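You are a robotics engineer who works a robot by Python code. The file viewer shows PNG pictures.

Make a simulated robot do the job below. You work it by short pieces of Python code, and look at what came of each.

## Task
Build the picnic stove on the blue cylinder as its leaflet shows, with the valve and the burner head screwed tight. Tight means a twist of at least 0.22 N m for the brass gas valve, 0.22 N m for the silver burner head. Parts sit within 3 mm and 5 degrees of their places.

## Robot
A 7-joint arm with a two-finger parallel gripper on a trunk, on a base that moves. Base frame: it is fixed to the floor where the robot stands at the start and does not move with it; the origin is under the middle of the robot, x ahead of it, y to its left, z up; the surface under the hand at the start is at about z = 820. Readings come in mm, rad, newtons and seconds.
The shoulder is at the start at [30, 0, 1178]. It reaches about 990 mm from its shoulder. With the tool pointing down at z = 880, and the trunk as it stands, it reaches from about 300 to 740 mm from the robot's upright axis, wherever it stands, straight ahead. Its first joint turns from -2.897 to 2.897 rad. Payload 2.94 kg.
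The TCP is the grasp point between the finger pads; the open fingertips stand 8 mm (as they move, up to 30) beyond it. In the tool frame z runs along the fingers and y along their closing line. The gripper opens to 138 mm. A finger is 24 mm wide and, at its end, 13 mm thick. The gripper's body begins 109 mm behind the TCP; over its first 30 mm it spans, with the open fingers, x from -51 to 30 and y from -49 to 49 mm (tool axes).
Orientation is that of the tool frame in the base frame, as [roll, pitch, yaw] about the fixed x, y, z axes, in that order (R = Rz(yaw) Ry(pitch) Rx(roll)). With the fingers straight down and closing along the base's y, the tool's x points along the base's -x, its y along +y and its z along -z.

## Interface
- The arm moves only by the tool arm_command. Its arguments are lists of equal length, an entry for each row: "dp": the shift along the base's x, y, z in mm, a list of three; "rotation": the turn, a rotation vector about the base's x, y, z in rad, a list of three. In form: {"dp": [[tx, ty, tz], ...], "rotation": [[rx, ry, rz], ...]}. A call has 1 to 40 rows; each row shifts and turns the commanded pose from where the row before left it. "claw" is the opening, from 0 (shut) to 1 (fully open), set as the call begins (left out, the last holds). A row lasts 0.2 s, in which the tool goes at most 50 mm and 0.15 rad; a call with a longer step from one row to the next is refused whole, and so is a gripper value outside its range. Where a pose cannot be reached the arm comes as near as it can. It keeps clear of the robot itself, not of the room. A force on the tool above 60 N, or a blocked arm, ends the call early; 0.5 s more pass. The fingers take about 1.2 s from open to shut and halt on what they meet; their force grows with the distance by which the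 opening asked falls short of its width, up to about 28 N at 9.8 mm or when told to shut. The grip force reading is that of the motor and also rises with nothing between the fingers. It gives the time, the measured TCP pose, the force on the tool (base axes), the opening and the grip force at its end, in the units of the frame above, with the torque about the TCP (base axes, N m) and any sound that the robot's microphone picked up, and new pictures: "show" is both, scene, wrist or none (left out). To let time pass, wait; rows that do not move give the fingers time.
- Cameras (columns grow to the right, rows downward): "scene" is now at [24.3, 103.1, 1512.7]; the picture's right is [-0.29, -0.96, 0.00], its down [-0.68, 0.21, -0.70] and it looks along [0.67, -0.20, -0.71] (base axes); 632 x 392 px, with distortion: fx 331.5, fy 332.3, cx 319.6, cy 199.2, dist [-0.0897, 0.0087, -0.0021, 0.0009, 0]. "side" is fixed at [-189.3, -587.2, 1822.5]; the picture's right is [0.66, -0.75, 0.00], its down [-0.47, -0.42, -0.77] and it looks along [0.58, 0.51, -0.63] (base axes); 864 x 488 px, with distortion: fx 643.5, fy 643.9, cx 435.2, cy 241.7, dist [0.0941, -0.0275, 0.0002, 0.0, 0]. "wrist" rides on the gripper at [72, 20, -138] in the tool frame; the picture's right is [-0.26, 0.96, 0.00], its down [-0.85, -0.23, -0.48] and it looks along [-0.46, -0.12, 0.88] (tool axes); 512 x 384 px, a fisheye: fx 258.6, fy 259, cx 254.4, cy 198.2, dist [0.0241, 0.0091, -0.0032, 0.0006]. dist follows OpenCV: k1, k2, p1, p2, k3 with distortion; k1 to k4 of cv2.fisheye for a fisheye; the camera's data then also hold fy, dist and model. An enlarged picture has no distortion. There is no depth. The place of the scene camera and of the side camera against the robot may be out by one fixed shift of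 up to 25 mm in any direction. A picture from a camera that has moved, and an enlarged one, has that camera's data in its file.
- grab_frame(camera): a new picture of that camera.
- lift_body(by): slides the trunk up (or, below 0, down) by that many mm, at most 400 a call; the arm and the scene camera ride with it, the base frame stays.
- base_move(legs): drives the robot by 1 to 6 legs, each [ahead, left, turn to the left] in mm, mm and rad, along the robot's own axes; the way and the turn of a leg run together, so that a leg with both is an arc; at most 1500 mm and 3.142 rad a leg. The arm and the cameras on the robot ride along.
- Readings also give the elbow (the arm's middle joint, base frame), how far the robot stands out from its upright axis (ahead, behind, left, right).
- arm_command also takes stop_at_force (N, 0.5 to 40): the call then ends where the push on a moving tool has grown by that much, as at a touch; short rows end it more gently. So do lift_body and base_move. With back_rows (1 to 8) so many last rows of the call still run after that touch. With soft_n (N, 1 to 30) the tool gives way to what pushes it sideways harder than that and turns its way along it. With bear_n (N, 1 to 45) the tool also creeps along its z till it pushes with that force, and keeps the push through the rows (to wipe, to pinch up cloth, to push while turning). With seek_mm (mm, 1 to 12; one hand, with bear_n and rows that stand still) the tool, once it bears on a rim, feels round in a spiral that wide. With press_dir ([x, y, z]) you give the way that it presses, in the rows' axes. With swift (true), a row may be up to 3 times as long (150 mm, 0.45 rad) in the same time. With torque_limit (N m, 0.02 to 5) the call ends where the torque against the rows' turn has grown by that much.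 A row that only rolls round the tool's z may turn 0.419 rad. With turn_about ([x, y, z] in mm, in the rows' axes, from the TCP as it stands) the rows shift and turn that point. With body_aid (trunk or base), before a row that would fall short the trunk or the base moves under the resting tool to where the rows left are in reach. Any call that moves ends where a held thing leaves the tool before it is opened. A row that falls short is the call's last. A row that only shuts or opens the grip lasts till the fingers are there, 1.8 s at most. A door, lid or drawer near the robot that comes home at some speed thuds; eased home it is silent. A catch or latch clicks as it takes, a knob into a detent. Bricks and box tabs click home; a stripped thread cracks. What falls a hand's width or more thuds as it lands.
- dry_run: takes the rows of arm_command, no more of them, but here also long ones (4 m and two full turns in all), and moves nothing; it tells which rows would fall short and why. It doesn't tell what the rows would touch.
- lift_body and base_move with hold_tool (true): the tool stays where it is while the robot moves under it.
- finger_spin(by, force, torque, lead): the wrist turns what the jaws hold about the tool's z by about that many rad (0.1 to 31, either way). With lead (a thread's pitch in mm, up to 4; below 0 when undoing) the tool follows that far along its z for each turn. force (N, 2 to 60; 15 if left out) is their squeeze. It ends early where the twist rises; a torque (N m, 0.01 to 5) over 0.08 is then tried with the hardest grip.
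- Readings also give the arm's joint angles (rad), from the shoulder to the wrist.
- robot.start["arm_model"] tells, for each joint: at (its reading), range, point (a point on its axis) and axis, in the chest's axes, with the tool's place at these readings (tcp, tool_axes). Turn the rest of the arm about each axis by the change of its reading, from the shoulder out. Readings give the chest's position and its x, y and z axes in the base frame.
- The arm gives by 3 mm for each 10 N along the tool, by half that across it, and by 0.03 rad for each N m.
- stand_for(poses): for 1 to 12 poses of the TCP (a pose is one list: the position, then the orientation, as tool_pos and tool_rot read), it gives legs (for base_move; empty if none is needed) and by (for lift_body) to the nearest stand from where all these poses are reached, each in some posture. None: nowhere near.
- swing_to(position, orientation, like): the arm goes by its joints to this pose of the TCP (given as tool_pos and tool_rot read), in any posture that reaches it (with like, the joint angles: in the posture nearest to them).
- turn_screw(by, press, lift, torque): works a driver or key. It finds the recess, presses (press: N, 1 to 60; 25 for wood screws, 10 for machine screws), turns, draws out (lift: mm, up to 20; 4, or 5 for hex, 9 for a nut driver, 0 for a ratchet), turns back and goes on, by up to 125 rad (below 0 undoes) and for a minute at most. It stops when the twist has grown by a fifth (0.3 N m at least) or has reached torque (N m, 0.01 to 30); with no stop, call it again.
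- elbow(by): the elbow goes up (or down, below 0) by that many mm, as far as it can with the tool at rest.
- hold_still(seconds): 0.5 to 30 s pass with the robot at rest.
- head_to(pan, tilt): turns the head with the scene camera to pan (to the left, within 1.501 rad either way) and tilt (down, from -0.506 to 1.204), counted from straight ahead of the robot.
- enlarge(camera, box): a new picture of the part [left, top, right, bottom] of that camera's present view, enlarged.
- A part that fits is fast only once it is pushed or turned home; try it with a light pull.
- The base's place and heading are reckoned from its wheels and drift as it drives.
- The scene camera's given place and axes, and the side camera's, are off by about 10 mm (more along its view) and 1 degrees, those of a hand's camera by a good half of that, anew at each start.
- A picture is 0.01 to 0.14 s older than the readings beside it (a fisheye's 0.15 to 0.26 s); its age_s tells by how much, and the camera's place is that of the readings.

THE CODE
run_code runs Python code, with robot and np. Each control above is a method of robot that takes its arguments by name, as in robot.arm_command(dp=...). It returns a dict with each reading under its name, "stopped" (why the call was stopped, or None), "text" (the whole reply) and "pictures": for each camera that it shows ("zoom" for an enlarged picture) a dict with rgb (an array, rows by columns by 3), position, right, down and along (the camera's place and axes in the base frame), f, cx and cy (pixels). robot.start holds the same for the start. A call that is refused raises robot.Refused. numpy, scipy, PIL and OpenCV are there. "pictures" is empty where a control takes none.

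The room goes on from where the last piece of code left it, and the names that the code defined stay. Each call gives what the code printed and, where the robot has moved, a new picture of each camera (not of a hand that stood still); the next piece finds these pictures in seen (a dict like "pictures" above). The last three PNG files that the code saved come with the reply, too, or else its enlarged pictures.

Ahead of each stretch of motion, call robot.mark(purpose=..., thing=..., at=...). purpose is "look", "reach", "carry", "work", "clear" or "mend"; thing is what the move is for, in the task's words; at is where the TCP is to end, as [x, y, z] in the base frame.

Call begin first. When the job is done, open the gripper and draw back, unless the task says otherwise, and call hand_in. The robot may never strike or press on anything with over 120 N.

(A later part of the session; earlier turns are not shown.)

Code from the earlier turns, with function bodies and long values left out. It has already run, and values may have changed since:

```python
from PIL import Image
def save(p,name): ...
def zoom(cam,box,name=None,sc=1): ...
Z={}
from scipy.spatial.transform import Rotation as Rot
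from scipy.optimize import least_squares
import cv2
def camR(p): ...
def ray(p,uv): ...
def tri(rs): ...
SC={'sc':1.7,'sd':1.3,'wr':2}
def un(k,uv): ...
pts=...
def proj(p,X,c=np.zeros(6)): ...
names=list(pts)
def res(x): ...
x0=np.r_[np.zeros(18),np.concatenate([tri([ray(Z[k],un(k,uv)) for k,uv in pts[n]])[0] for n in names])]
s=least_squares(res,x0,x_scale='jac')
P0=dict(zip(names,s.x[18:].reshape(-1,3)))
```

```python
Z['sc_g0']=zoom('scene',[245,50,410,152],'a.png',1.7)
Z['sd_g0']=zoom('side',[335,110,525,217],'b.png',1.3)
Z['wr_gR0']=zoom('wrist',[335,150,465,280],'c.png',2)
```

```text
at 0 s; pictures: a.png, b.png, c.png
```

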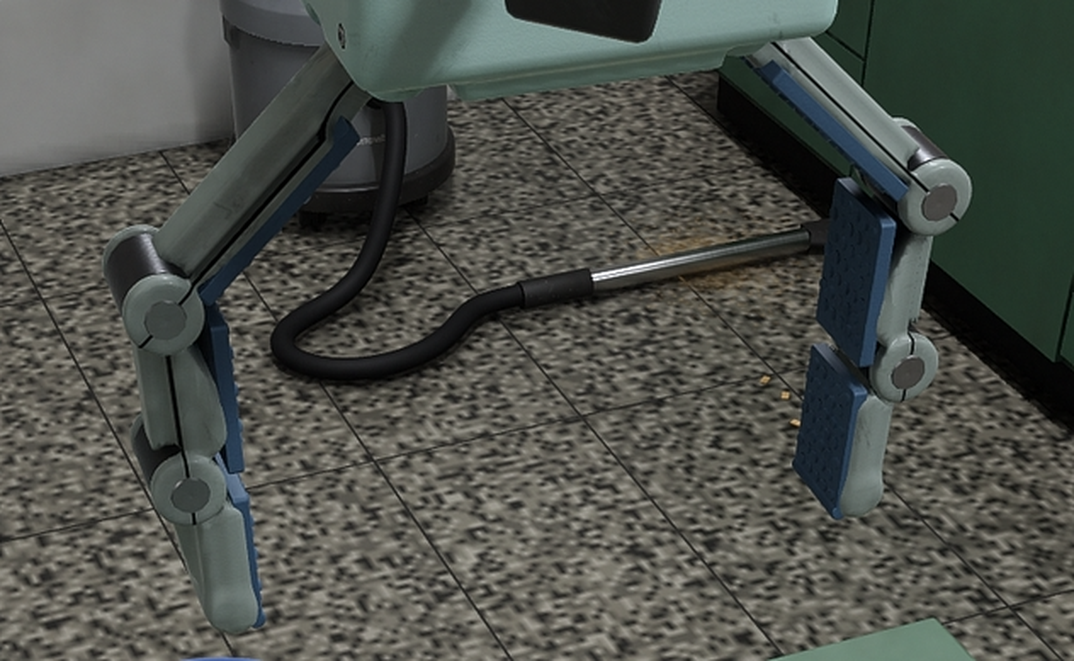

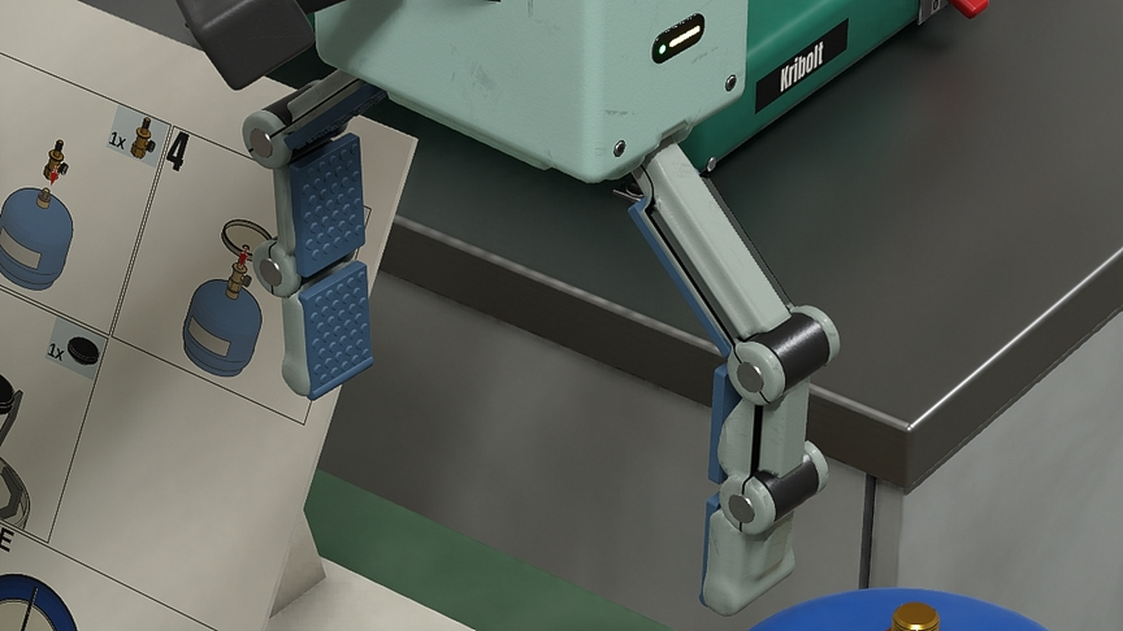

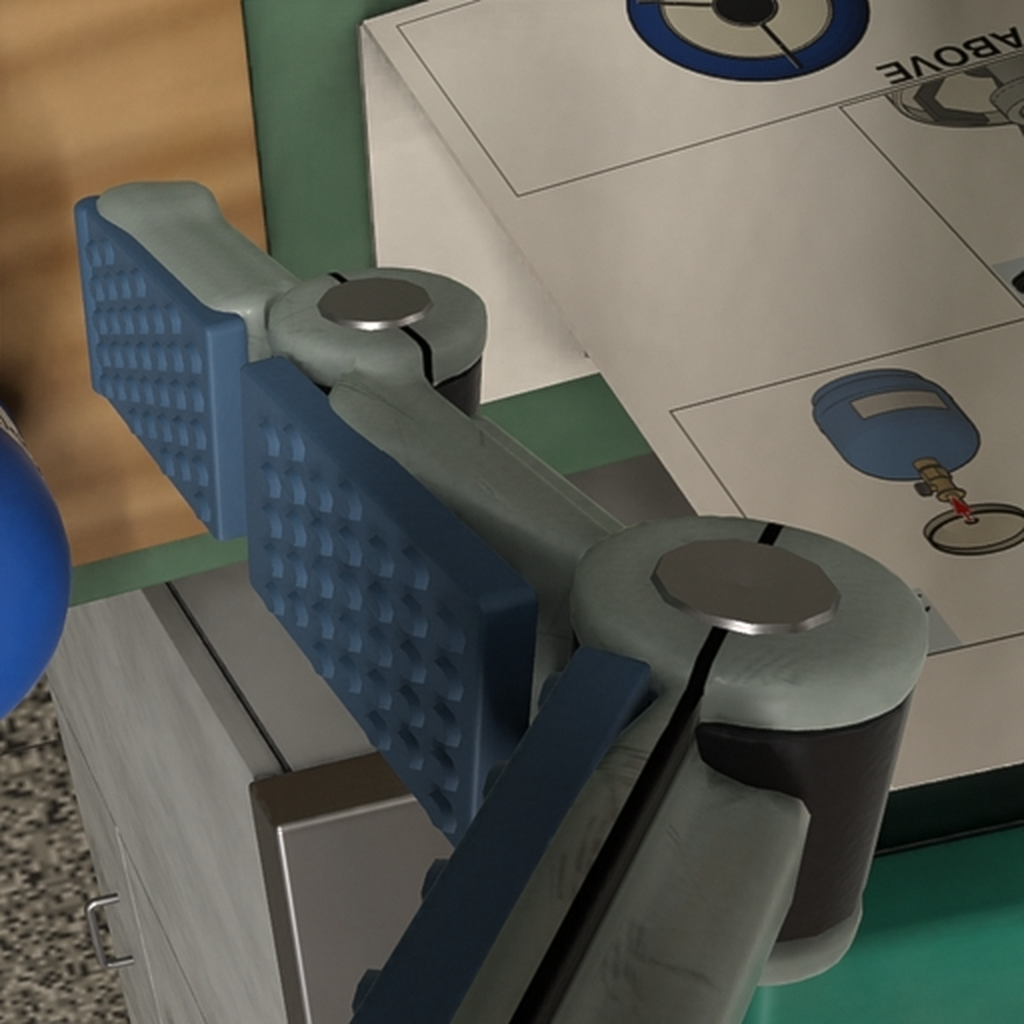

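```python
Z['wr_gL0']=zoom('wrist',[50,200,175,325],'a.png',2)
Z['sd_g1']=zoom('side',[340,120,450,182],'b.png',1.3)
Z['sd_g2']=zoom('side',[405,155,515,217],'c.png',1.3)
```

```text
at 0 s; pictures: a.png, b.png, c.png
```

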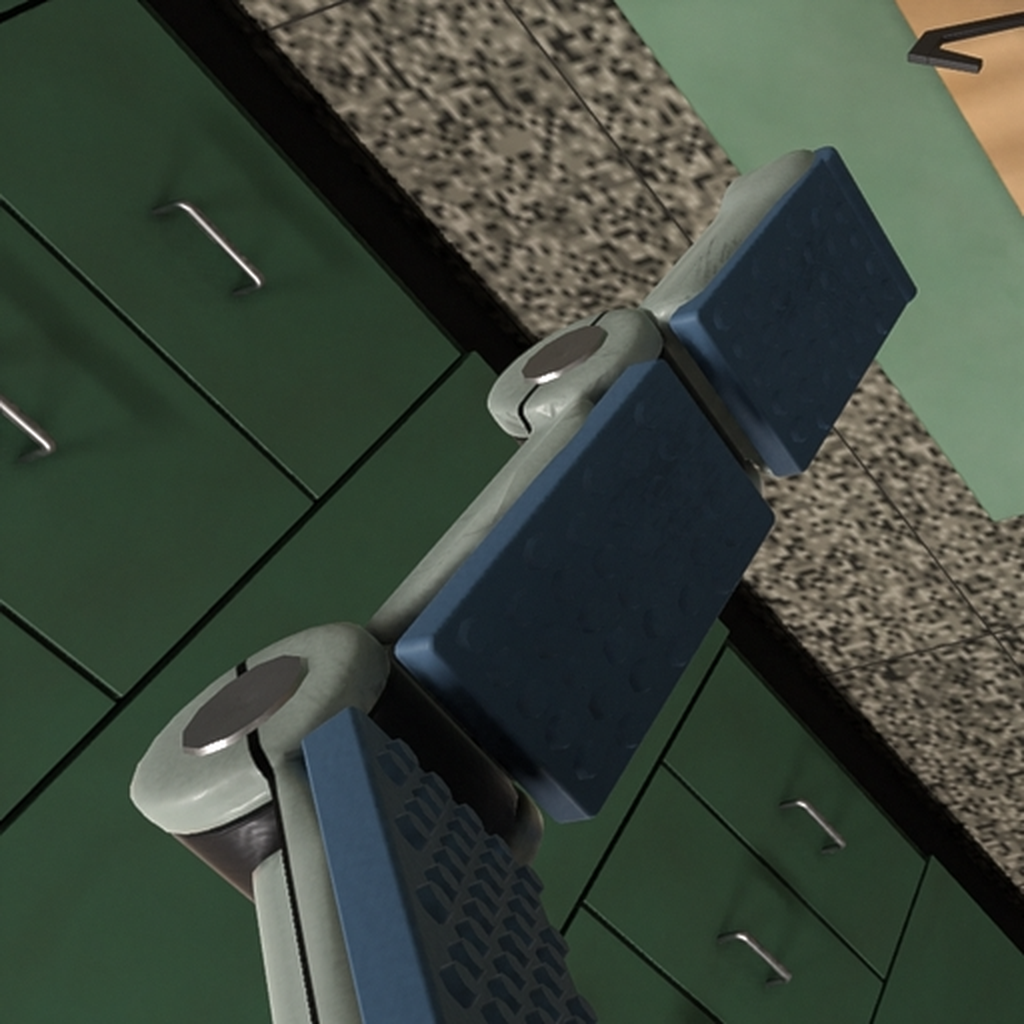

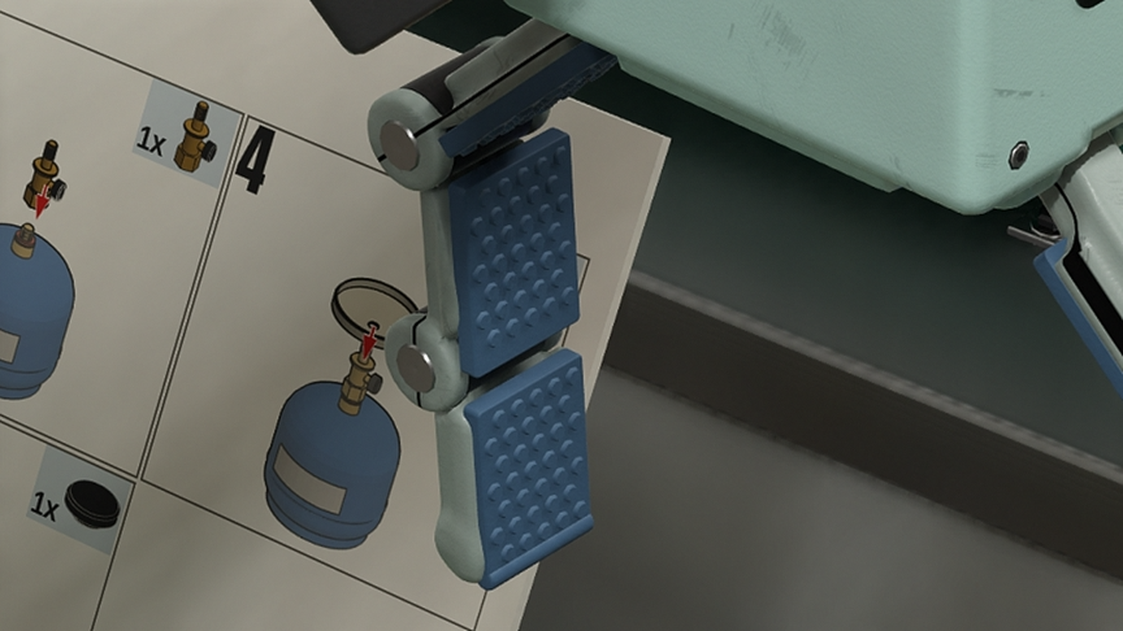

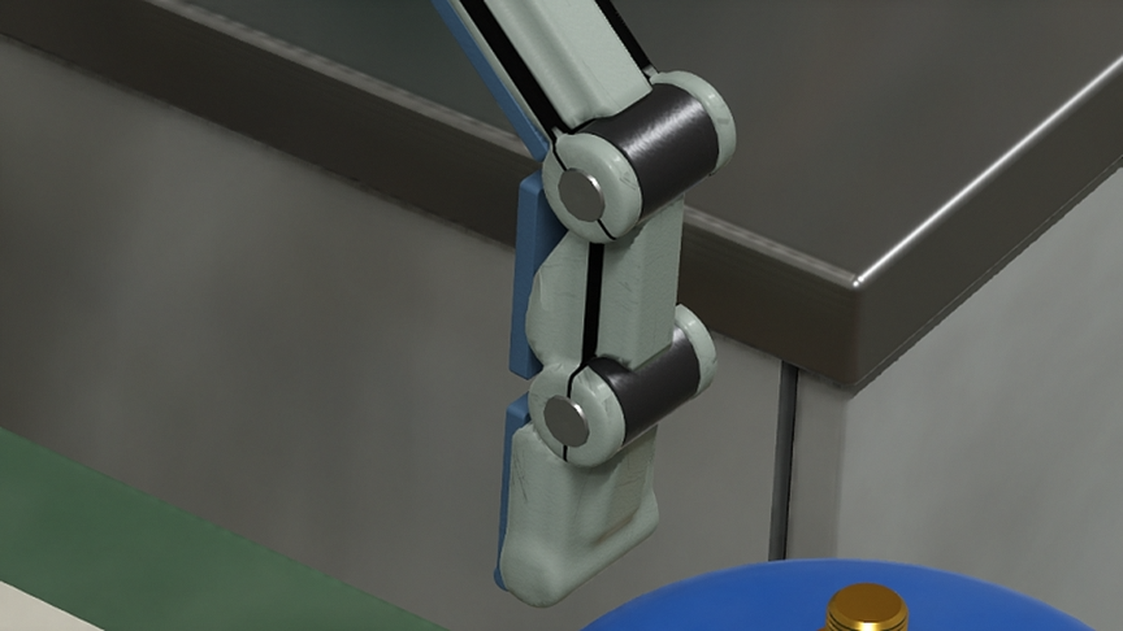

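```python
def Rof(rpy): return Rot.from_euler('xyz',rpy).as_matrix()
T0=(np.array(robot.start['tool_pos']),Rof(robot.start['tool_rot']))
gp={
('K',1):[('sc_g0',(164,321)),('sd_g1',(397,146)),('wr_gR0',(744,583))],
('D',1):[('sc_g0',(190,496)),('sd_g1',(414,369)),('wr_gR0',(374,300))],
('K',-1):[('sc_g0',(938,202)),('sd_g2',(580,195)),('wr_gL0',(245,702))],
('D',-1):[('sc_g0',(906,372)),('sd_g2',(565,421)),('wr_gL0',(563,352))],
('Tp',1):[('sd_g1',(489,588)),('wr_gR0',(77,199)),('sc_g0',(264,628))],
('Tm',1):[('sd_g1',(594,527)),('wr_gR0',(91,388))],
('Tp',-1):[('wr_gL0',(833,146)),('sc_g0',(834,519))],
('Tm',-1):[('wr_gL0',(918,293)),('sc_g0',(792,467))],
}
def gpt(n,sg,g):
    if n=='K': return np.array([g[0],sg*g[1],g[2]])
    if n=='D': return np.array([g[3],sg*g[4],g[5]])
    return np.array([g[6]*(1 if n=='Tp' else -1),sg*g[7],g[8]])
def res(x):
    C={'sc':x[:6],'sd':x[6:12],'wr':x[12:18]}; g=x[18:27]; P=dict(zip(names,x[27:].reshape(-1,3)))
    r=[]
    for n,l in pts.items():
        for k,uv in l: r+=list((proj(Z[k],P[n],C[k[:2]])[0]-un(k,uv))/0.8)
    for (n,sg),l in gp.items():
        X=T0[0]+T0[1]@gpt(n,sg,g)
        for k,uv in l: r+=list((proj(Z[k],X,C[k[:2]])[0]-un(k,uv))/(0.8 if n in 'KD' else 2))
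    r+=list(C['sc'][:3]/20)+list(C['sc'][3:]/0.012)+list(C['sd'][:3]/20)+list(C['sd'][3:]/0.012)+list(C['wr'][:3]/4)+list(C['wr'][3:]/0.007)
    r+=list((P['vtop']-P['vfl'])[:2]/0.3)+list((P['stud']-P['boss'])[:2]/0.3)
    r+=[(g[7]-69)/0.5,(g[8]-7.5)/1,(P['tip1'][2]-P['tip2'][2])/0.5,(P['tip1'][2]-P['tip3'][2])/0.5]
    return np.array(r)
x0=np.r_[s.x[:18],[16,80,-65,15,80,-27,11,69,8],s.x[18:]]
s2=least_squares(res,x0,x_scale='jac'); print(s2.cost)
np.set_printoptions(suppress=True,linewidth=160)
print(s2.x[:18].reshape(3,6).round(4)); print(s2.x[18:27].round(1))
cov=np.linalg.inv(s2.jac.T@s2.jac); sd=np.sqrt(np.diag(cov))
print(sd[:18].reshape(3,6).round(4))
P0=dict(zip(names,s2.x[27:].reshape(-1,3)))
for i,n in enumerate(names): print(n,P0[n].round(1),sd[27+3*i:30+3*i].round(1))
C0={'sc':s2.x[:6],'sd':s2.x[6:12],'wr':s2.x[12:18]}
def rayc(p,uv,c):
    R=camR(p)@Rot.from_rotvec(c[3:]).as_matrix(); o=np.array(p['position'])+camR(p)@c[:3]
    d=R@np.array([(uv[0]-p['cx'])/p['f'],(uv[1]-p['cy'])/p['f'],1]); return o,d/np.linalg.norm(d)
def onz(p,uv,c,z):
    o,d=rayc(p,uv,c); return o+d*(z-o[2])/d[2]
Z['sd_all']=zoom('side',[150,180,700,488],'a.png',1.3)
for P in [[707,-5,1030],[707,-5,1160],[736,-200,865],[588,-228,870],[499,128,870]]:
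    print(P,robot.stand_for(poses=[P+[np.pi,0,np.pi]])['text'])
    print(robot.dry_run(dp=[list(np.array(P)-T0[0])],rotation=[[0,0,0]])['text'])
```

```text
27.549092445607034
[[ 3.5375 -5.7576 34.2521  0.0069  0.01    0.0103]
 [17.4289 13.7368  2.6247 -0.0087  0.0131  0.0007]
 [10.5737 -8.9847 -1.3112  0.0015 -0.0103 -0.0037]]
[ 13.1  83.4 -68.9  13.2  82.4 -29.2  12.1  69.1   7.2]
[[0.8983 2.0454 3.5257 0.0036 0.0019 0.0011]
 [2.4012 3.1257 7.586  0.0029 0.0024 0.002 ]
 [0.3583 0.7682 1.3553 0.0037 0.0019 0.0009]]
washer [492.1 131.8 844.3] [1.6 1.5 3.4]
vtop [501.7  62.7 904.2] [1.5 1.  2.9]
vfl [501.6  62.8 876.7] [1.5 1.  3.1]
stud [698.    0.9 997.8] [2.4 0.7 2.5]
boss [697.9   0.9 982.8] [2.4 0.7 2.6]
burner [580.1 -81.6 875.4] [1.9 0.7 3.2]
cap [ 498.7 -171.8  849.3] [1.6 1.2 3.3]
rest [ 579.3 -221.1  839.5] [2.  1.5 3.4]
dish [ 724.4 -193.9  837.2] [2.9 1.5 3.6]
bfr [ 812.  -304.4  833.2] [3.5 2.3 3.7]
tip1 [ 655.7 -216.1  899.7] [2.3 1.5 3. ]
tip2 [ 544.8 -290.1  899.7] [1.6 2.  3. ]
tip3 [ 536.2 -156.9  899.5] [1.5 1.1 3. ]
in1 [ 628.8 -217.6  898.8] [2.1 1.5 3. ]
in2 [ 557.1 -265.8  898.8] [1.7 1.8 3. ]
in3 [ 551.5 -179.3  899.2] [1.7 1.2 3. ]
[707, -5, 1030] legs: [[1125.0, -150.0, 0.0]]
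by: 0.0
every row is in reach
[707, -5, 1160] legs: [[1125.0, -150.0, 0.0]]
by: 0.0
would fall short: row 1 (row 1: the arm is stretched; short by 7.0 mm and 0.0 rad; the last pose is in reach with the trunk moved by 50.0 mm; with body_aid the robot looks for a place from which the rows are in reach)
[736, -200, 865] legs: [[75.0, -300.0, 0.0]]
by: 0.0
would fall short: row 1 (row 1: the arm is stretched; short by 30.0 mm and 0.0 rad; no clear posture reaches the last pose from here; it does with the base 100.0 mm ahead and 0.0 to the left; it does with the tool turned by [0.0, -0.524, 0.0] rad about the base axes; with body_aid the robot looks for a place from which the rows are in reach)
[588, -228, 870] legs: [[0.0, -150.0, 0.0]]
by: 0.0
every row is in reach
[499, 128, 870] legs: []
by: 0.0
every row is in reach
at 0 s; pictures: scene, wrist, side, a.png
```

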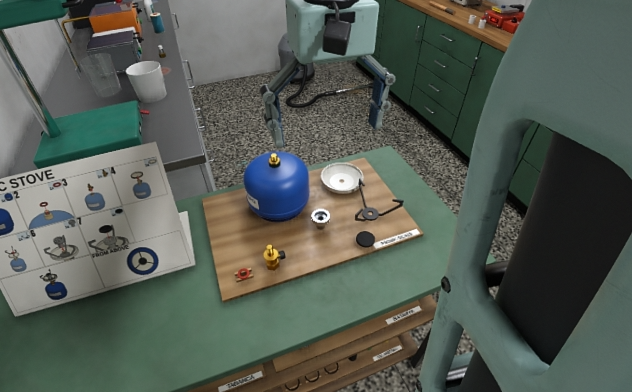

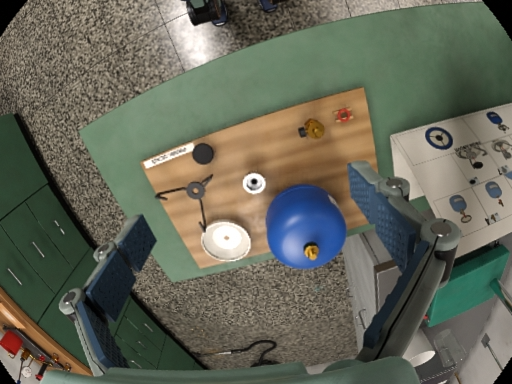

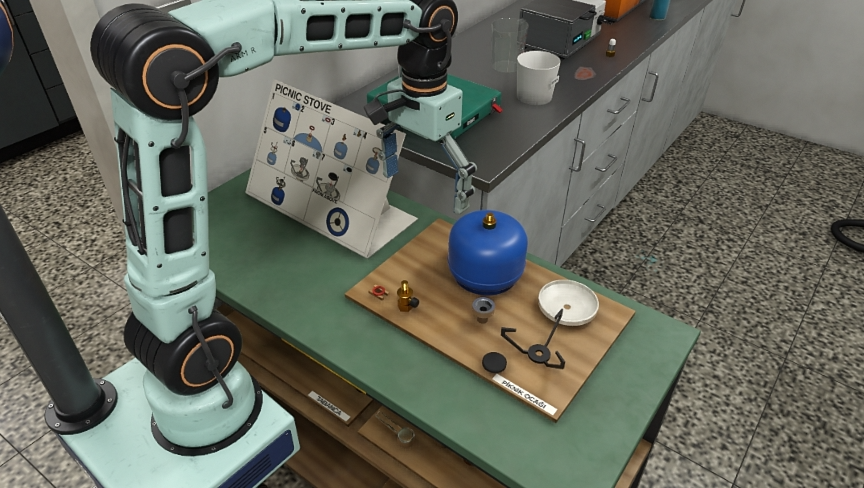

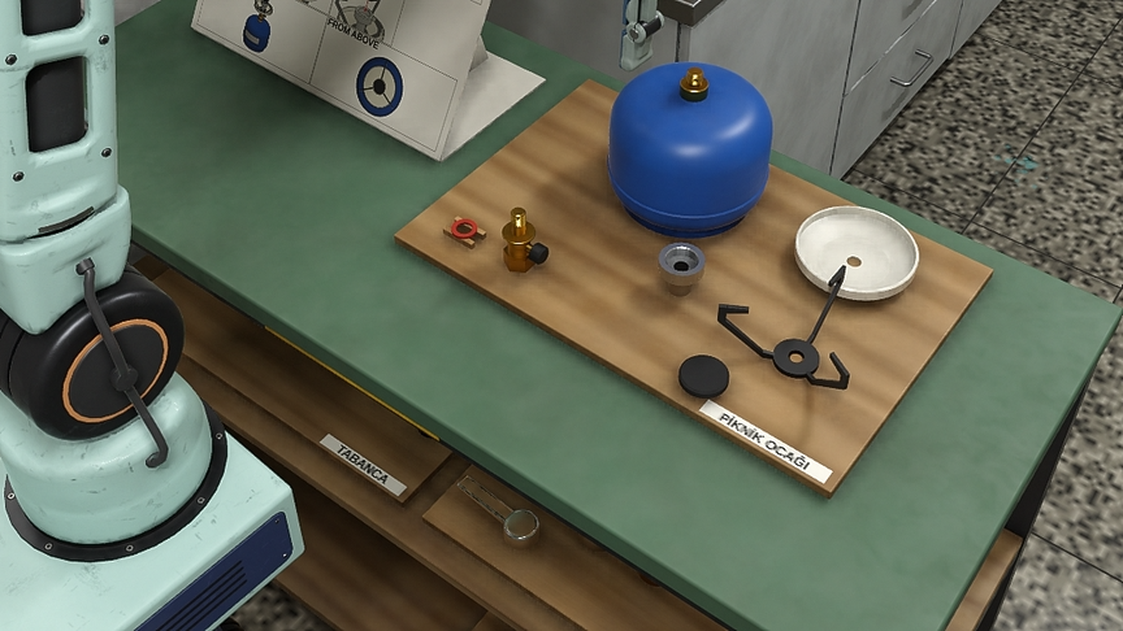

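```python
for uv in [(135,235),(440,428),(750,625)]:
    print(onz(Z['sd_all'],un('sd',uv),C0['sd'],821).round(0))
for uv in [(395,237),(829,492),(993,270),(590,80)]:
    print('board',onz(Z['sd_all'],un('sd',uv),C0['sd'],832).round(0))
for uv in [(441,160),(546,78),(192,27)]:
    print('leaf',onz(Z['sd_all'],un('sd',uv),C0['sd'],821).round(0))
Z['wr_base']=zoom('wrist',[130,0,340,120],'a.png',2)
Z['sc_sh']=zoom('scene',[160,260,480,392],'b.png',1.7)
```

```text
[273. 402. 821.]
[309. -17. 821.]
[ 337. -342.  821.]
board [444. 186. 832.]
board [ 478. -324.  832.]
board [ 813. -304.  832.]
board [780. 208. 832.]
leaf [569. 247. 821.]
leaf [758. 259. 821.]
leaf [540. 665. 821.]
at 0 s; pictures: a.png, b.png
```

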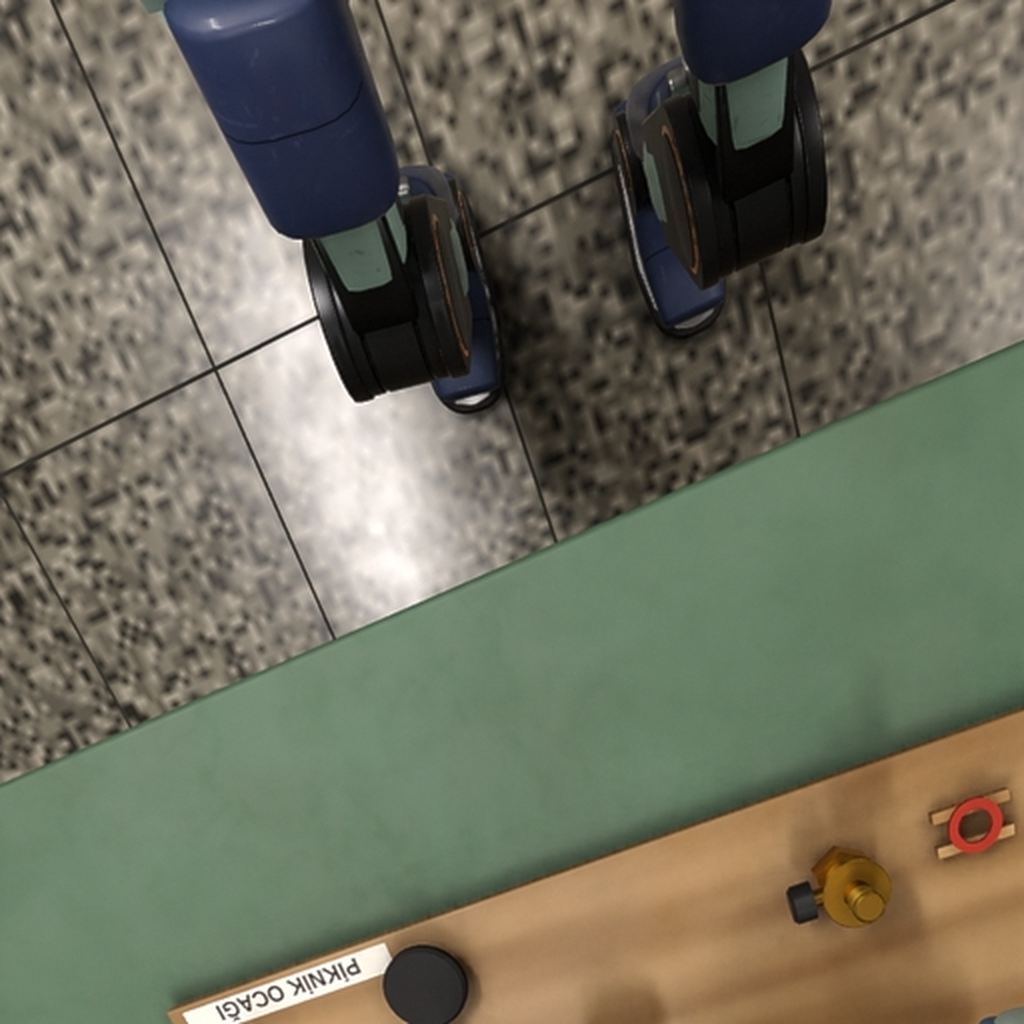

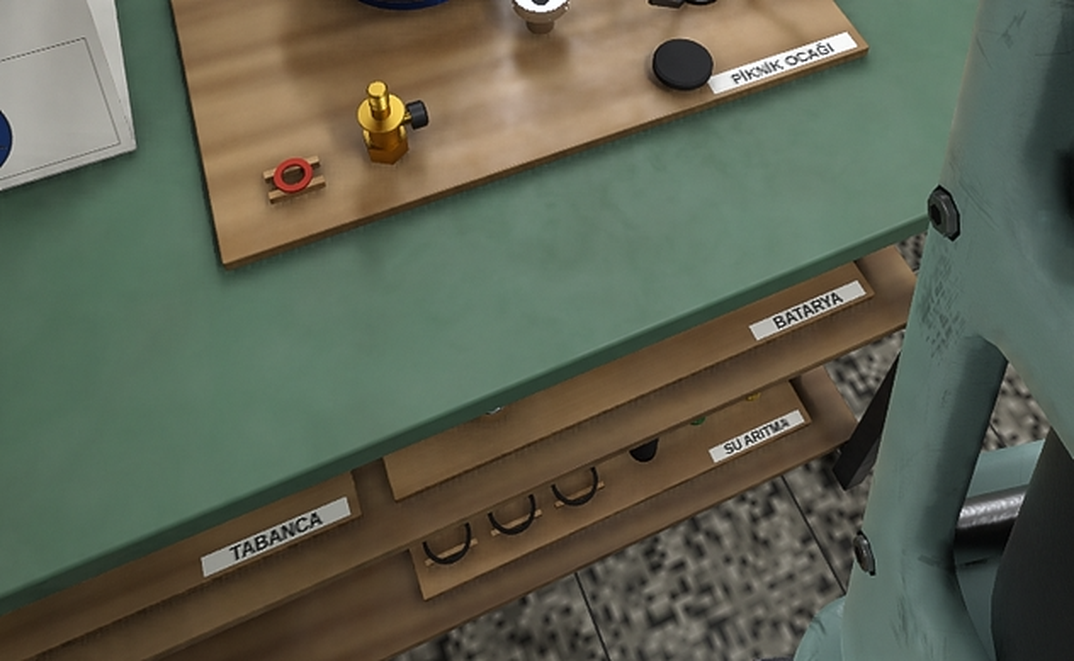

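```python
from scipy.ndimage import map_coordinates, gaussian_filter
def circ(c,r,n=90,R=np.eye(3)):
    t=np.linspace(0,2*np.pi,n,endpoint=False); return np.array(c)+(np.c_[np.cos(t),np.sin(t),0*t]*r)@R.T
def overlay(p,c,curves,name=None,sc=2,crop=None):
    im=cv2.resize(p['rgb'],None,fx=sc,fy=sc,interpolation=cv2.INTER_CUBIC)
    for X in curves:
        uv=(proj(p,X,c)+.5)*sc-.5
        for u in uv: cv2.circle(im,(int(u[0]*16),int(u[1]*16)),14,(0,255,0),-1,cv2.LINE_AA,4)
    if crop is not None: im=im[crop[1]:crop[3],crop[0]:crop[2]]
    if name: Image.fromarray(im).save(name)
    return im
def rz(k,axis,uvs):
    # horizontal circle about a known axis through picked pixels -> r,z
    def f(x): return [np.linalg.norm(onz(Z[k],un(k,uv),C0[k[:2]],x[1])[:2]-axis[:2])-x[0] for uv in uvs]
    s=least_squares(f,[15,axis[2]]); return s.x.round(1),np.round(s.fun,1)
def zat(k,axis,r,uv):
    def f(x): return [np.linalg.norm(onz(Z[k],un(k,uv),C0[k[:2]],x[0])[:2]-axis[:2])-r]
    return least_squares(f,[axis[2]+30]).x.round(1)
print('washer OD',rz('sd_wv',P0['washer'],[(279,257),(407,257),(343,212),(343,301)]),'ID',rz('sd_wv',P0['washer'],[(301,258),(384,258),(343,230),(343,286)]),'bottom',zat('sd_wv',P0['washer'],13.5,(343,311)))
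print('flange',rz('sd_wv',P0['vfl'],[(528,277),(694,277),(610,333)]),'under',zat('sd_wv',P0['vfl'],17,(610,337)))
print('vstud',rz('sd_wv',P0['vtop'],[(572,183),(645,183),(608,204)]))
print('stud',rz('sd_cy',P0['stud'],[(520,204),(603,204),(562,226)]))
print('boss',rz('sd_cy',P0['boss'],[(486,259),(628,259),(557,301)]),zat('sd_cy',P0['boss'],14,(555,349)))
print('burner',rz('sd_bc',P0['burner'],[(381,112),(544,112),(462,55),(462,170)]),'in',rz('sd_bc',P0['burner'],[(403,112),(522,112),(462,70),(462,155)]),zat('sd_bc',P0['burner'],23,(460,207)),zat('sd_bc',P0['burner'],12,(454,247)))
print('cap',rz('sd_bc',P0['cap'],[(451,520),(629,520),(540,587)]),zat('sd_bc',P0['cap'],24,(540,603)))
print('rest',rz('sd_bc',P0['rest'],[(781,455),(945,455),(864,391),(864,518)]),rz('sd_bc',P0['rest'],[(835,454),(893,454),(864,432),(864,476)]),zat('sd_bc',P0['rest'],22.5,(864,531)))
print('dish',rz('sd_dp',P0['dish']+[0,0,20],[(494,150),(867,175),(660,30),(700,293)]),rz('sd_dp',P0['dish'],[(649,199),(694,199),(671,183),(671,215)]),zat('sd_dp',P0['dish'],63,(700,317)))
for n,l in {'knobface':[('sd_wv',(733,396)),('sc_wv',(832,224)),('wr_wv',(167,711))],'hexcorner_bot':[('sc_wv',(714,413)),('sd_wv',(565,469)),('wr_wv',(295,532))],'hexcorner_top':[('sc_wv',(709,366)),('sd_wv',(563,412)),('wr_wv',(313,555))],
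  'slat1':[('sc_wv',(260,517)),('sd_wv',(253,247)),('wr_wv',(818,398))],'slat2':[('sc_wv',(457,454)),('sd_wv',(395,325)),('wr_wv',(591,473))],'slat3':[('sc_wv',(436,381)),('sd_wv',(450,278)),('wr_wv',(611,573))]}.items():
    X,e=tri([rayc(Z[k],un(k,uv),C0[k[:2]]) for k,uv in l]); print(n,X.round(1),np.round(e,1))
print('knee',onz(Z['wr_base'],un('wr',(400,390)),C0['wr'],430),'toe',onz(Z['wr_base'],un('wr',(470,410)),C0['wr'],10))
```

```text
washer OD (array([ 13.4, 844.8]), array([-0.1,  0.2, -0. , -0. ])) ID (array([  8.6, 844.3]), array([ 0.1,  0.1, -0.1, -0.1])) bottom [842.]
flange (array([ 16.8, 877.1]), array([-0.2,  0.2, -0. ])) under [876.3]
vstud (array([  7.4, 903.8]), array([-0.1,  0.1, -0. ]))
stud (array([  8.5, 996.5]), array([ 0.2, -0.1, -0. ]))
boss (array([ 14.6, 981.9]), array([ 0.1, -0.1, -0. ])) [969.]
burner (array([ 22.6, 875.7]), array([-0.1,  0.4, -0.2, -0.1])) in (array([ 16.6, 875.6]), array([-0.2,  0.3, -0. ,  0. ])) [861.6] [833.7]
cap (array([ 23.5, 847.9]), array([-0.4,  0.3,  0.1])) [841.9]
rest (array([ 22.2, 839.7]), array([ 0.2, -0.4,  0.2,  0. ])) (array([  7.8, 839.7]), array([ 0. ,  0.1, -0.1, -0. ])) [834.9]
dish (array([ 61.6, 856.9]), array([-0.1, -0.1,  0.1,  0.1])) (array([  7.6, 837. ]), array([-0.1,  0.1, -0. ,  0. ])) [847.2]
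knobface [502.8  31.  862.2] [0.4 0.4 0.2]
hexcorner_bot [485.2  61.6 834.1] [0.2 0.1 0.1]
hexcorner_top [485.5  61.3 850.7] [0.7 0.3 0.6]
slat1 [484.9 151.  840.4] [0.2 0.4 0.4]
slat2 [487.3 112.  840.7] [0.3 0.3 0.2]
slat3 [505.2 113.3 840.6] [0.2 0.1 0.2]
knee [ 153.76998508 -145.19012298  430.        ] toe [  96.40964321 -133.57655558   10.        ]
at 0 s; pictures: none, as the robot has not moved
```

```python
Z['sc_cyl0']=zoom('scene',[215,145,345,226],'c.png',1.7)
Z['wr_cyl0']=zoom('wrist',[255,175,360,280],'b.png',2)
robot.mark(purpose='reach',thing='red washer',at=[492,132,869])
r=robot.base_move(legs=[[30,-100,0]]); print(r['text'])
```

```text
clock: 1.8
tool_pos: [472.0, -145.3, 1224.1]
tool_rot: [-3.141, 0.0, -3.14]
force: [0.3, 0.3, 0.3]
moment: [0.0, -0.01, -0.02]
finger_gap: 137.9
grip_force: 0.1
joint angles: [0.007, 0.084, -0.117, 1.695, 0.01, 1.365, -0.126]
elbow: [123.5, -101.8, 1532.2]
trunk travel left (down, up): [-398.0, 56.0]
robot x, y, heading: [30.9, -98.5, 0.002]
stands out: [492.0, 283.0, 283.0, 283.0]
chest position: [30.2, -99.6, 1178.7]
chest axes: [[1.0, 0.0027, 0.0], [-0.0027, 1.0, 0.0002], [0.0, -0.0002, 1.0]]
head pan, tilt: [-0.297, 0.794]
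at 2 s; pictures: scene, wrist, side, c.png, b.png
```

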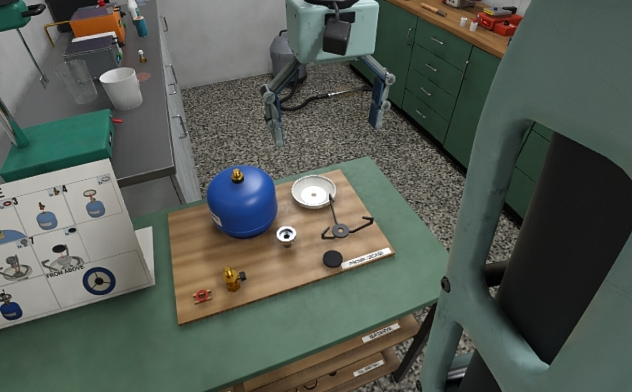

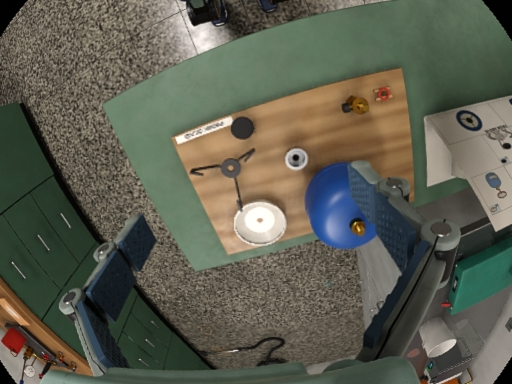

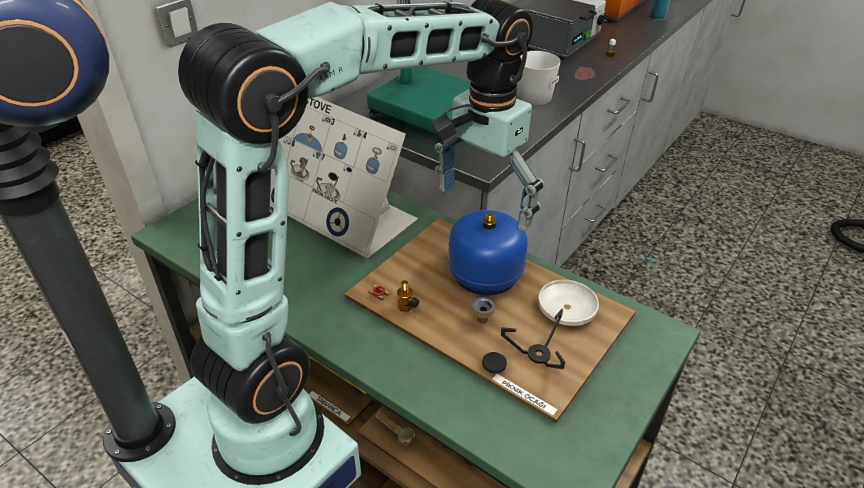

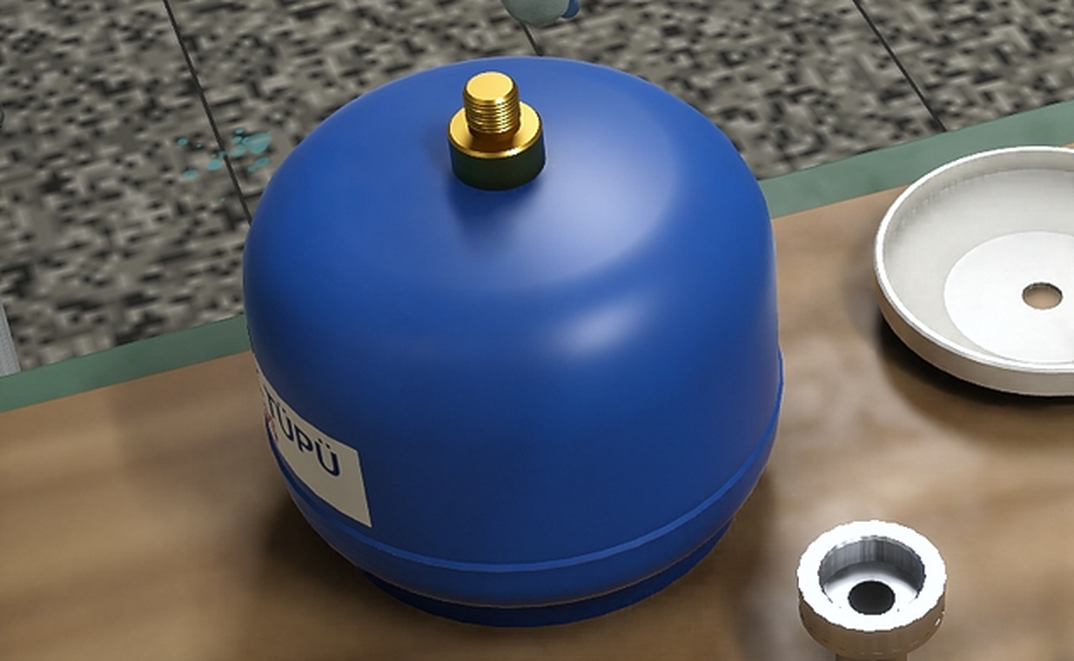

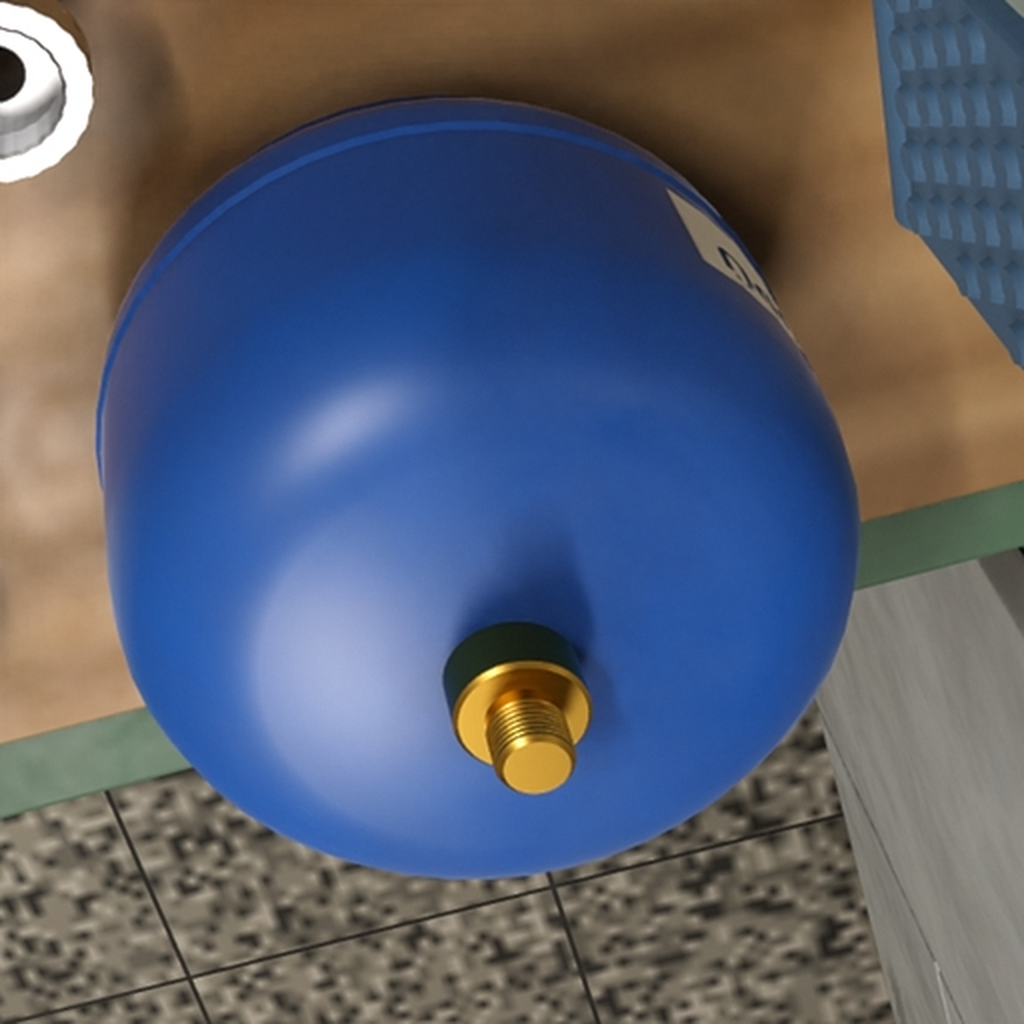

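```python
LAST=r
def pose(r): return (np.array(r['tool_pos'],float),Rof(r['tool_rot']))
# nominal wrist mount, and corrected cameras as (origin, R)
Rn=T0[1].T@camR(Z['wr_wv']); 
def corr(p,c): return (np.array(p['position'])+camR(p)@c[:3],camR(p)@Rot.from_rotvec(c[3:]).as_matrix())
o,Rw=corr(Z['wr_wv'],C0['wr']); MOUNT=(T0[1].T@(o-T0[0]),T0[1].T@Rw); print(MOUNT)
SIDE=corr(Z['sd_wv'],C0['sd']); SCENE=corr(seen['scene'],C0['sc']); SCENE0=corr(Z['sc_wv'],C0['sc'])
def wcam(T): return (T[0]+T[1]@MOUNT[0],T[1]@MOUNT[1])
def pj(p,cam,X):
    q=(np.atleast_2d(X)-cam[0])@cam[1]
    return np.c_[p['f']*q[:,0]/q[:,2]+p['cx'],p['f']*q[:,1]/q[:,2]+p['cy']]
def ry(p,cam,uv):
    d=cam[1]@np.array([(uv[0]-p['cx'])/p['f'],(uv[1]-p['cy'])/p['f'],1]); return cam[0],d/np.linalg.norm(d)
INTR={'wrist':(258.6,259,254.4,198.2,[0.0241,0.0091,-0.0032,0.0006],512,384),'scene':(331.5,332.3,319.6,199.2,[-0.0897,0.0087,-0.0021,0.0009,0],632,392),'side':(643.5,643.9,435.2,241.7,[0.0941,-0.0275,0.0002,0,0],864,488)}
def rawpx(name,cam,X):
    fx,fy,cx,cy,d,W,H=INTR[name]; K=np.array([[fx,0,cx],[0,fy,cy],[0,0,1.]])
    q=((np.atleast_2d(X)-cam[0])@cam[1]).reshape(-1,1,3)
    if q[:,0,2].min()<10: return None
    f=cv2.fisheye.projectPoints if name=='wrist' else cv2.projectPoints
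    return f(np.ascontiguousarray(q),np.zeros(3),np.zeros(3),K,np.array(d,float))[0].reshape(-1,2)
def shot(name,cam,X,rad):
    pts_=np.array(X)+rad*np.r_[np.eye(3),-np.eye(3)]
    u=rawpx(name,cam,pts_)
    if u is None: return None
    c=rawpx(name,cam,X)[0]; h=max(np.abs(u-c).max(),20); W,H=INTR[name][5:]
    if not(8<c[0]<W-8 and 8<c[1]<H-8): return None
    if name=='wrist' and np.hypot(c[0]-254,c[1]-198)>270: return None
    b=[max(0,c[0]-h),max(0,c[1]-h),min(W,c[0]+h),min(H,c[1]+h)]
    return zoom(name,[int(round(v)) for v in b])
def fitshift(p,cam,c,circles,search=25,init=(0,0),R=np.eye(3)):
    # circles: (r,dz,part) part: 'all','near','far' ; returns the pixel of the centre
    g=gaussian_filter(np.sqrt(p['rgb'].astype(float)+8),(0.9,0.9,0))
    gy,gx=np.gradient(g,axis=(0,1))
    U=[];N=[]
    for r_,dz,part in circles:
        cc=np.array(c)+R@[0,0,dz]; X=circ(cc,r_,120,R); u=pj(p,cam,X); t=np.roll(u,-1,0)-np.roll(u,1,0); n=np.c_[t[:,1],-t[:,0]]; n/=np.linalg.norm(n,axis=1)[:,None]
        v=(cam[0]-cc)[:2]; v/=np.linalg.norm(v); s_=(X-cc)[:,:2]@v/r_
        m={'all':s_>-2,'near':s_>-0.1,'far':s_<0.1}[part]
        U.append(u[m]);N.append(n[m])
    U=np.vstack(U);N=np.vstack(N); u0=pj(p,cam,c)[0]
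    def score(ds,k=1.):
        P=u0+(U-u0)*k+np.atleast_2d(ds)[:,None,:]; co=[P[...,1],P[...,0]]
        e=sum((map_coordinates(gx[...,i],co,order=1)*N[:,0]+map_coordinates(gy[...,i],co,order=1)*N[:,1])**2 for i in range(3))
        return (e**0.25).mean(1)
    a=np.arange(-search,search+.1,1.0); G=np.stack(np.meshgrid(a,a),-1).reshape(-1,2)+init
    d=G[score(G).argmax()]
    from scipy.optimize import minimize
    o=minimize(lambda x:-score(x[:2],1+x[2]/100)[0],np.r_[d,0],method='Nelder-Mead',options=dict(initial_simplex=np.r_[d,0]+np.r_[[np.zeros(3)],np.eye(3)*0.8],xatol=0.02,fatol=1e-5))
    k=1+o.x[2]/100
    return u0+o.x[:2],k,-o.fun,u0+(U-u0)*k+o.x[:2]
def tile(p,U,label,S=300,pad=1.35):
    c=(U.max(0)+U.min(0))/2; h=(U.max(0)-U.min(0)).max()/2*pad+4; k=S/(2*h)
    M=np.array([[k,0,S/2-k*c[0]],[0,k,S/2-k*c[1]]]); im=cv2.warpAffine(p['rgb'],M,(S,S),flags=cv2.INTER_CUBIC)
    for u in (U[::3]*k+M[:,2]): cv2.circle(im,(int(u[0]*16),int(u[1]*16)),13,(0,255,0),-1,cv2.LINE_AA,4)
    cv2.putText(im,label,(3,13),0,0.45,(0,255,255),1,cv2.LINE_AA); return im
def montage(ts,name,cols=4):
    ts=list(ts)
    while len(ts)%cols: ts.append(np.zeros_like(ts[0]))
    Image.fromarray(np.vstack([np.hstack(ts[i:i+cols]) for i in range(0,len(ts),cols)])).save(name)
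FE={'washer':[(13.4,0,'all'),(8.6,0,'all')],'vtop':[(5.9,0,'all')],'vfl':[(16.8,-0.4,'near')],'stud':[(6.8,0,'all')],'burner':[(22.6,0,'all'),(16.3,0,'all')],'rest':[(22.2,0,'all'),(7.8,0,'all')],'dish':[(7.6,0,'all')],'cap':[(23.5,-1.4,'far'),(23.5,-7.4,'near')]}
P={n:P0[n].copy() for n in FE}
OBS=[]  # (stop, camera, picture, feature, pixel)
STOPS=[dict(read=T0,T=T0),dict(read=pose(LAST),T=pose(LAST))]
ts=[]
for n in FE:
    for k,uv in pts[n]:
        cam={'sc':SCENE0,'sd':SIDE,'wr':wcam(T0)}[k[:2]]
        u,kk,sc_,U=fitshift(Z[k],cam,P[n],FE[n],3)
        OBS.append((0,{'sc':'scene0','sd':'side','wr':'wrist'}[k[:2]],Z[k],n,u)); ts.append(tile(Z[k],U,k+' '+n,200))
        print(n,k,(u-un(k,uv)).round(1),round(kk,3),round(sc_,2))
montage(ts,'a.png',6)
def survey(i,cams,feats,name,search=20,S=240):
    ts=[];out=[]
    for cn in cams:
        cam={'wrist':wcam(STOPS[i]['T']),'scene':SCENE,'side':SIDE}[cn]
        for n in feats:
            p=shot(cn,cam,P[n],max(c[0] for c in FE[n])*1.5+14)
            if p is None: continue
            mmpx=np.linalg.norm(pj(p,cam,P[n]+cam[1][:,0])-pj(p,cam,P[n]))
            u,kk,sc_,U=fitshift(p,cam,P[n],FE[n],min(40,int(search/5*mmpx)+2))
            out.append((i,cn,p,n,u)); ts.append(tile(p,U,cn+' '+n,S))
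            print(len(out)-1,cn,n,((u-pj(p,cam,P[n])[0])/mmpx).round(2),round(kk,3),round(sc_,2))
    montage(ts,name,min(len(ts),5 if len(ts)>8 else 4)); return out
new=survey(1,['wrist','scene'],list(FE),'b.png')
```

```text
(array([  76.93496966,   30.19513255, -134.19752089]), array([[-0.26473712, -0.85004656, -0.45534065],
       [ 0.96426973, -0.228502  , -0.13405492],
       [ 0.00990667, -0.47456052,  0.88016712]]))
washer sc_wv [-0.5 -0.7] 0.997 1.26
washer sd_wv [-0.7  0.3] 0.991 1.1
washer wr_wv [-0.4  0.7] 0.998 1.08
vtop sc_wv [-0.1 -1.1] 0.982 1.56
vtop sd_wv [-0.5 -2.6] 0.979 1.18
vtop wr_wv [0.5 0.3] 0.978 0.75
vfl sc_wv [-1.5  1.3] 0.994 1.3
vfl sd_wv [-0.3 -1.2] 1.01 1.33
vfl wr_wv [-0.5  0.3] 1.004 0.81
stud sc_cy [-0.  -0.9] 1.001 1.73
stud sd_cy [-0.1 -0.4] 0.991 1.21
stud wr_cy [0.6 0.5] 0.998 1.39
burner sc_bc [-0.3 -1.1] 1.013 1.46
burner sd_bc [0.6 0.1] 1.01 1.06
burner wr_bc [-0.5  1.8] 1.006 1.58
rest sc_bc [ 0.4 -0.2] 0.981 1.45
rest sd_bc [-0.6  0.1] 0.98 1.3
rest wr_bc [0.1 0.2] 0.979 1.24
dish sc_dp [-0.1  0.1] 0.971 1.76
dish sd_dp [-0.  -0.2] 0.975 1.77
dish wr_dp [-0.2  0.2] 0.961 1.7
cap sc_bc [0.3 1.2] 0.991 1.43
cap sd_bc [-0.   1.6] 0.991 1.44
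cap wr_bc [1.2 2.3] 0.989 1.47
0 wrist washer [-2.17  2.94] 0.992 1.02
1 wrist vtop [-2.37  2.4 ] 1.252 1.25
2 wrist vfl [-2.12  2.68] 1.001 1.03
3 wrist stud [-2.36  2.84] 1.0 0.96
4 wrist burner [-2.31  2.89] 1.005 1.37
5 wrist rest [-2.46  2.06] 0.979 1.25
6 wrist dish [-2.68  2.49] 0.97 1.82
7 wrist cap [-2.02  2.46] 0.989 1.42
8 scene washer [ 0.33 -0.71] 0.997 1.14
9 scene vtop [ 0.23 -1.35] 1.005 0.94
10 scene vfl [ 0.52 -0.93] 1.006 1.1
11 scene stud [ 0.51 -0.84] 0.999 1.36
12 scene burner [ 0.49 -0.73] 1.01 1.52
13 scene rest [ 0.53 -0.32] 0.98 1.39
14 scene dish [ 0.56 -0.63] 0.975 1.87
15 scene cap [ 0.27 -0.08] 0.989 1.4
at 2 s; pictures: a.png, b.png
```

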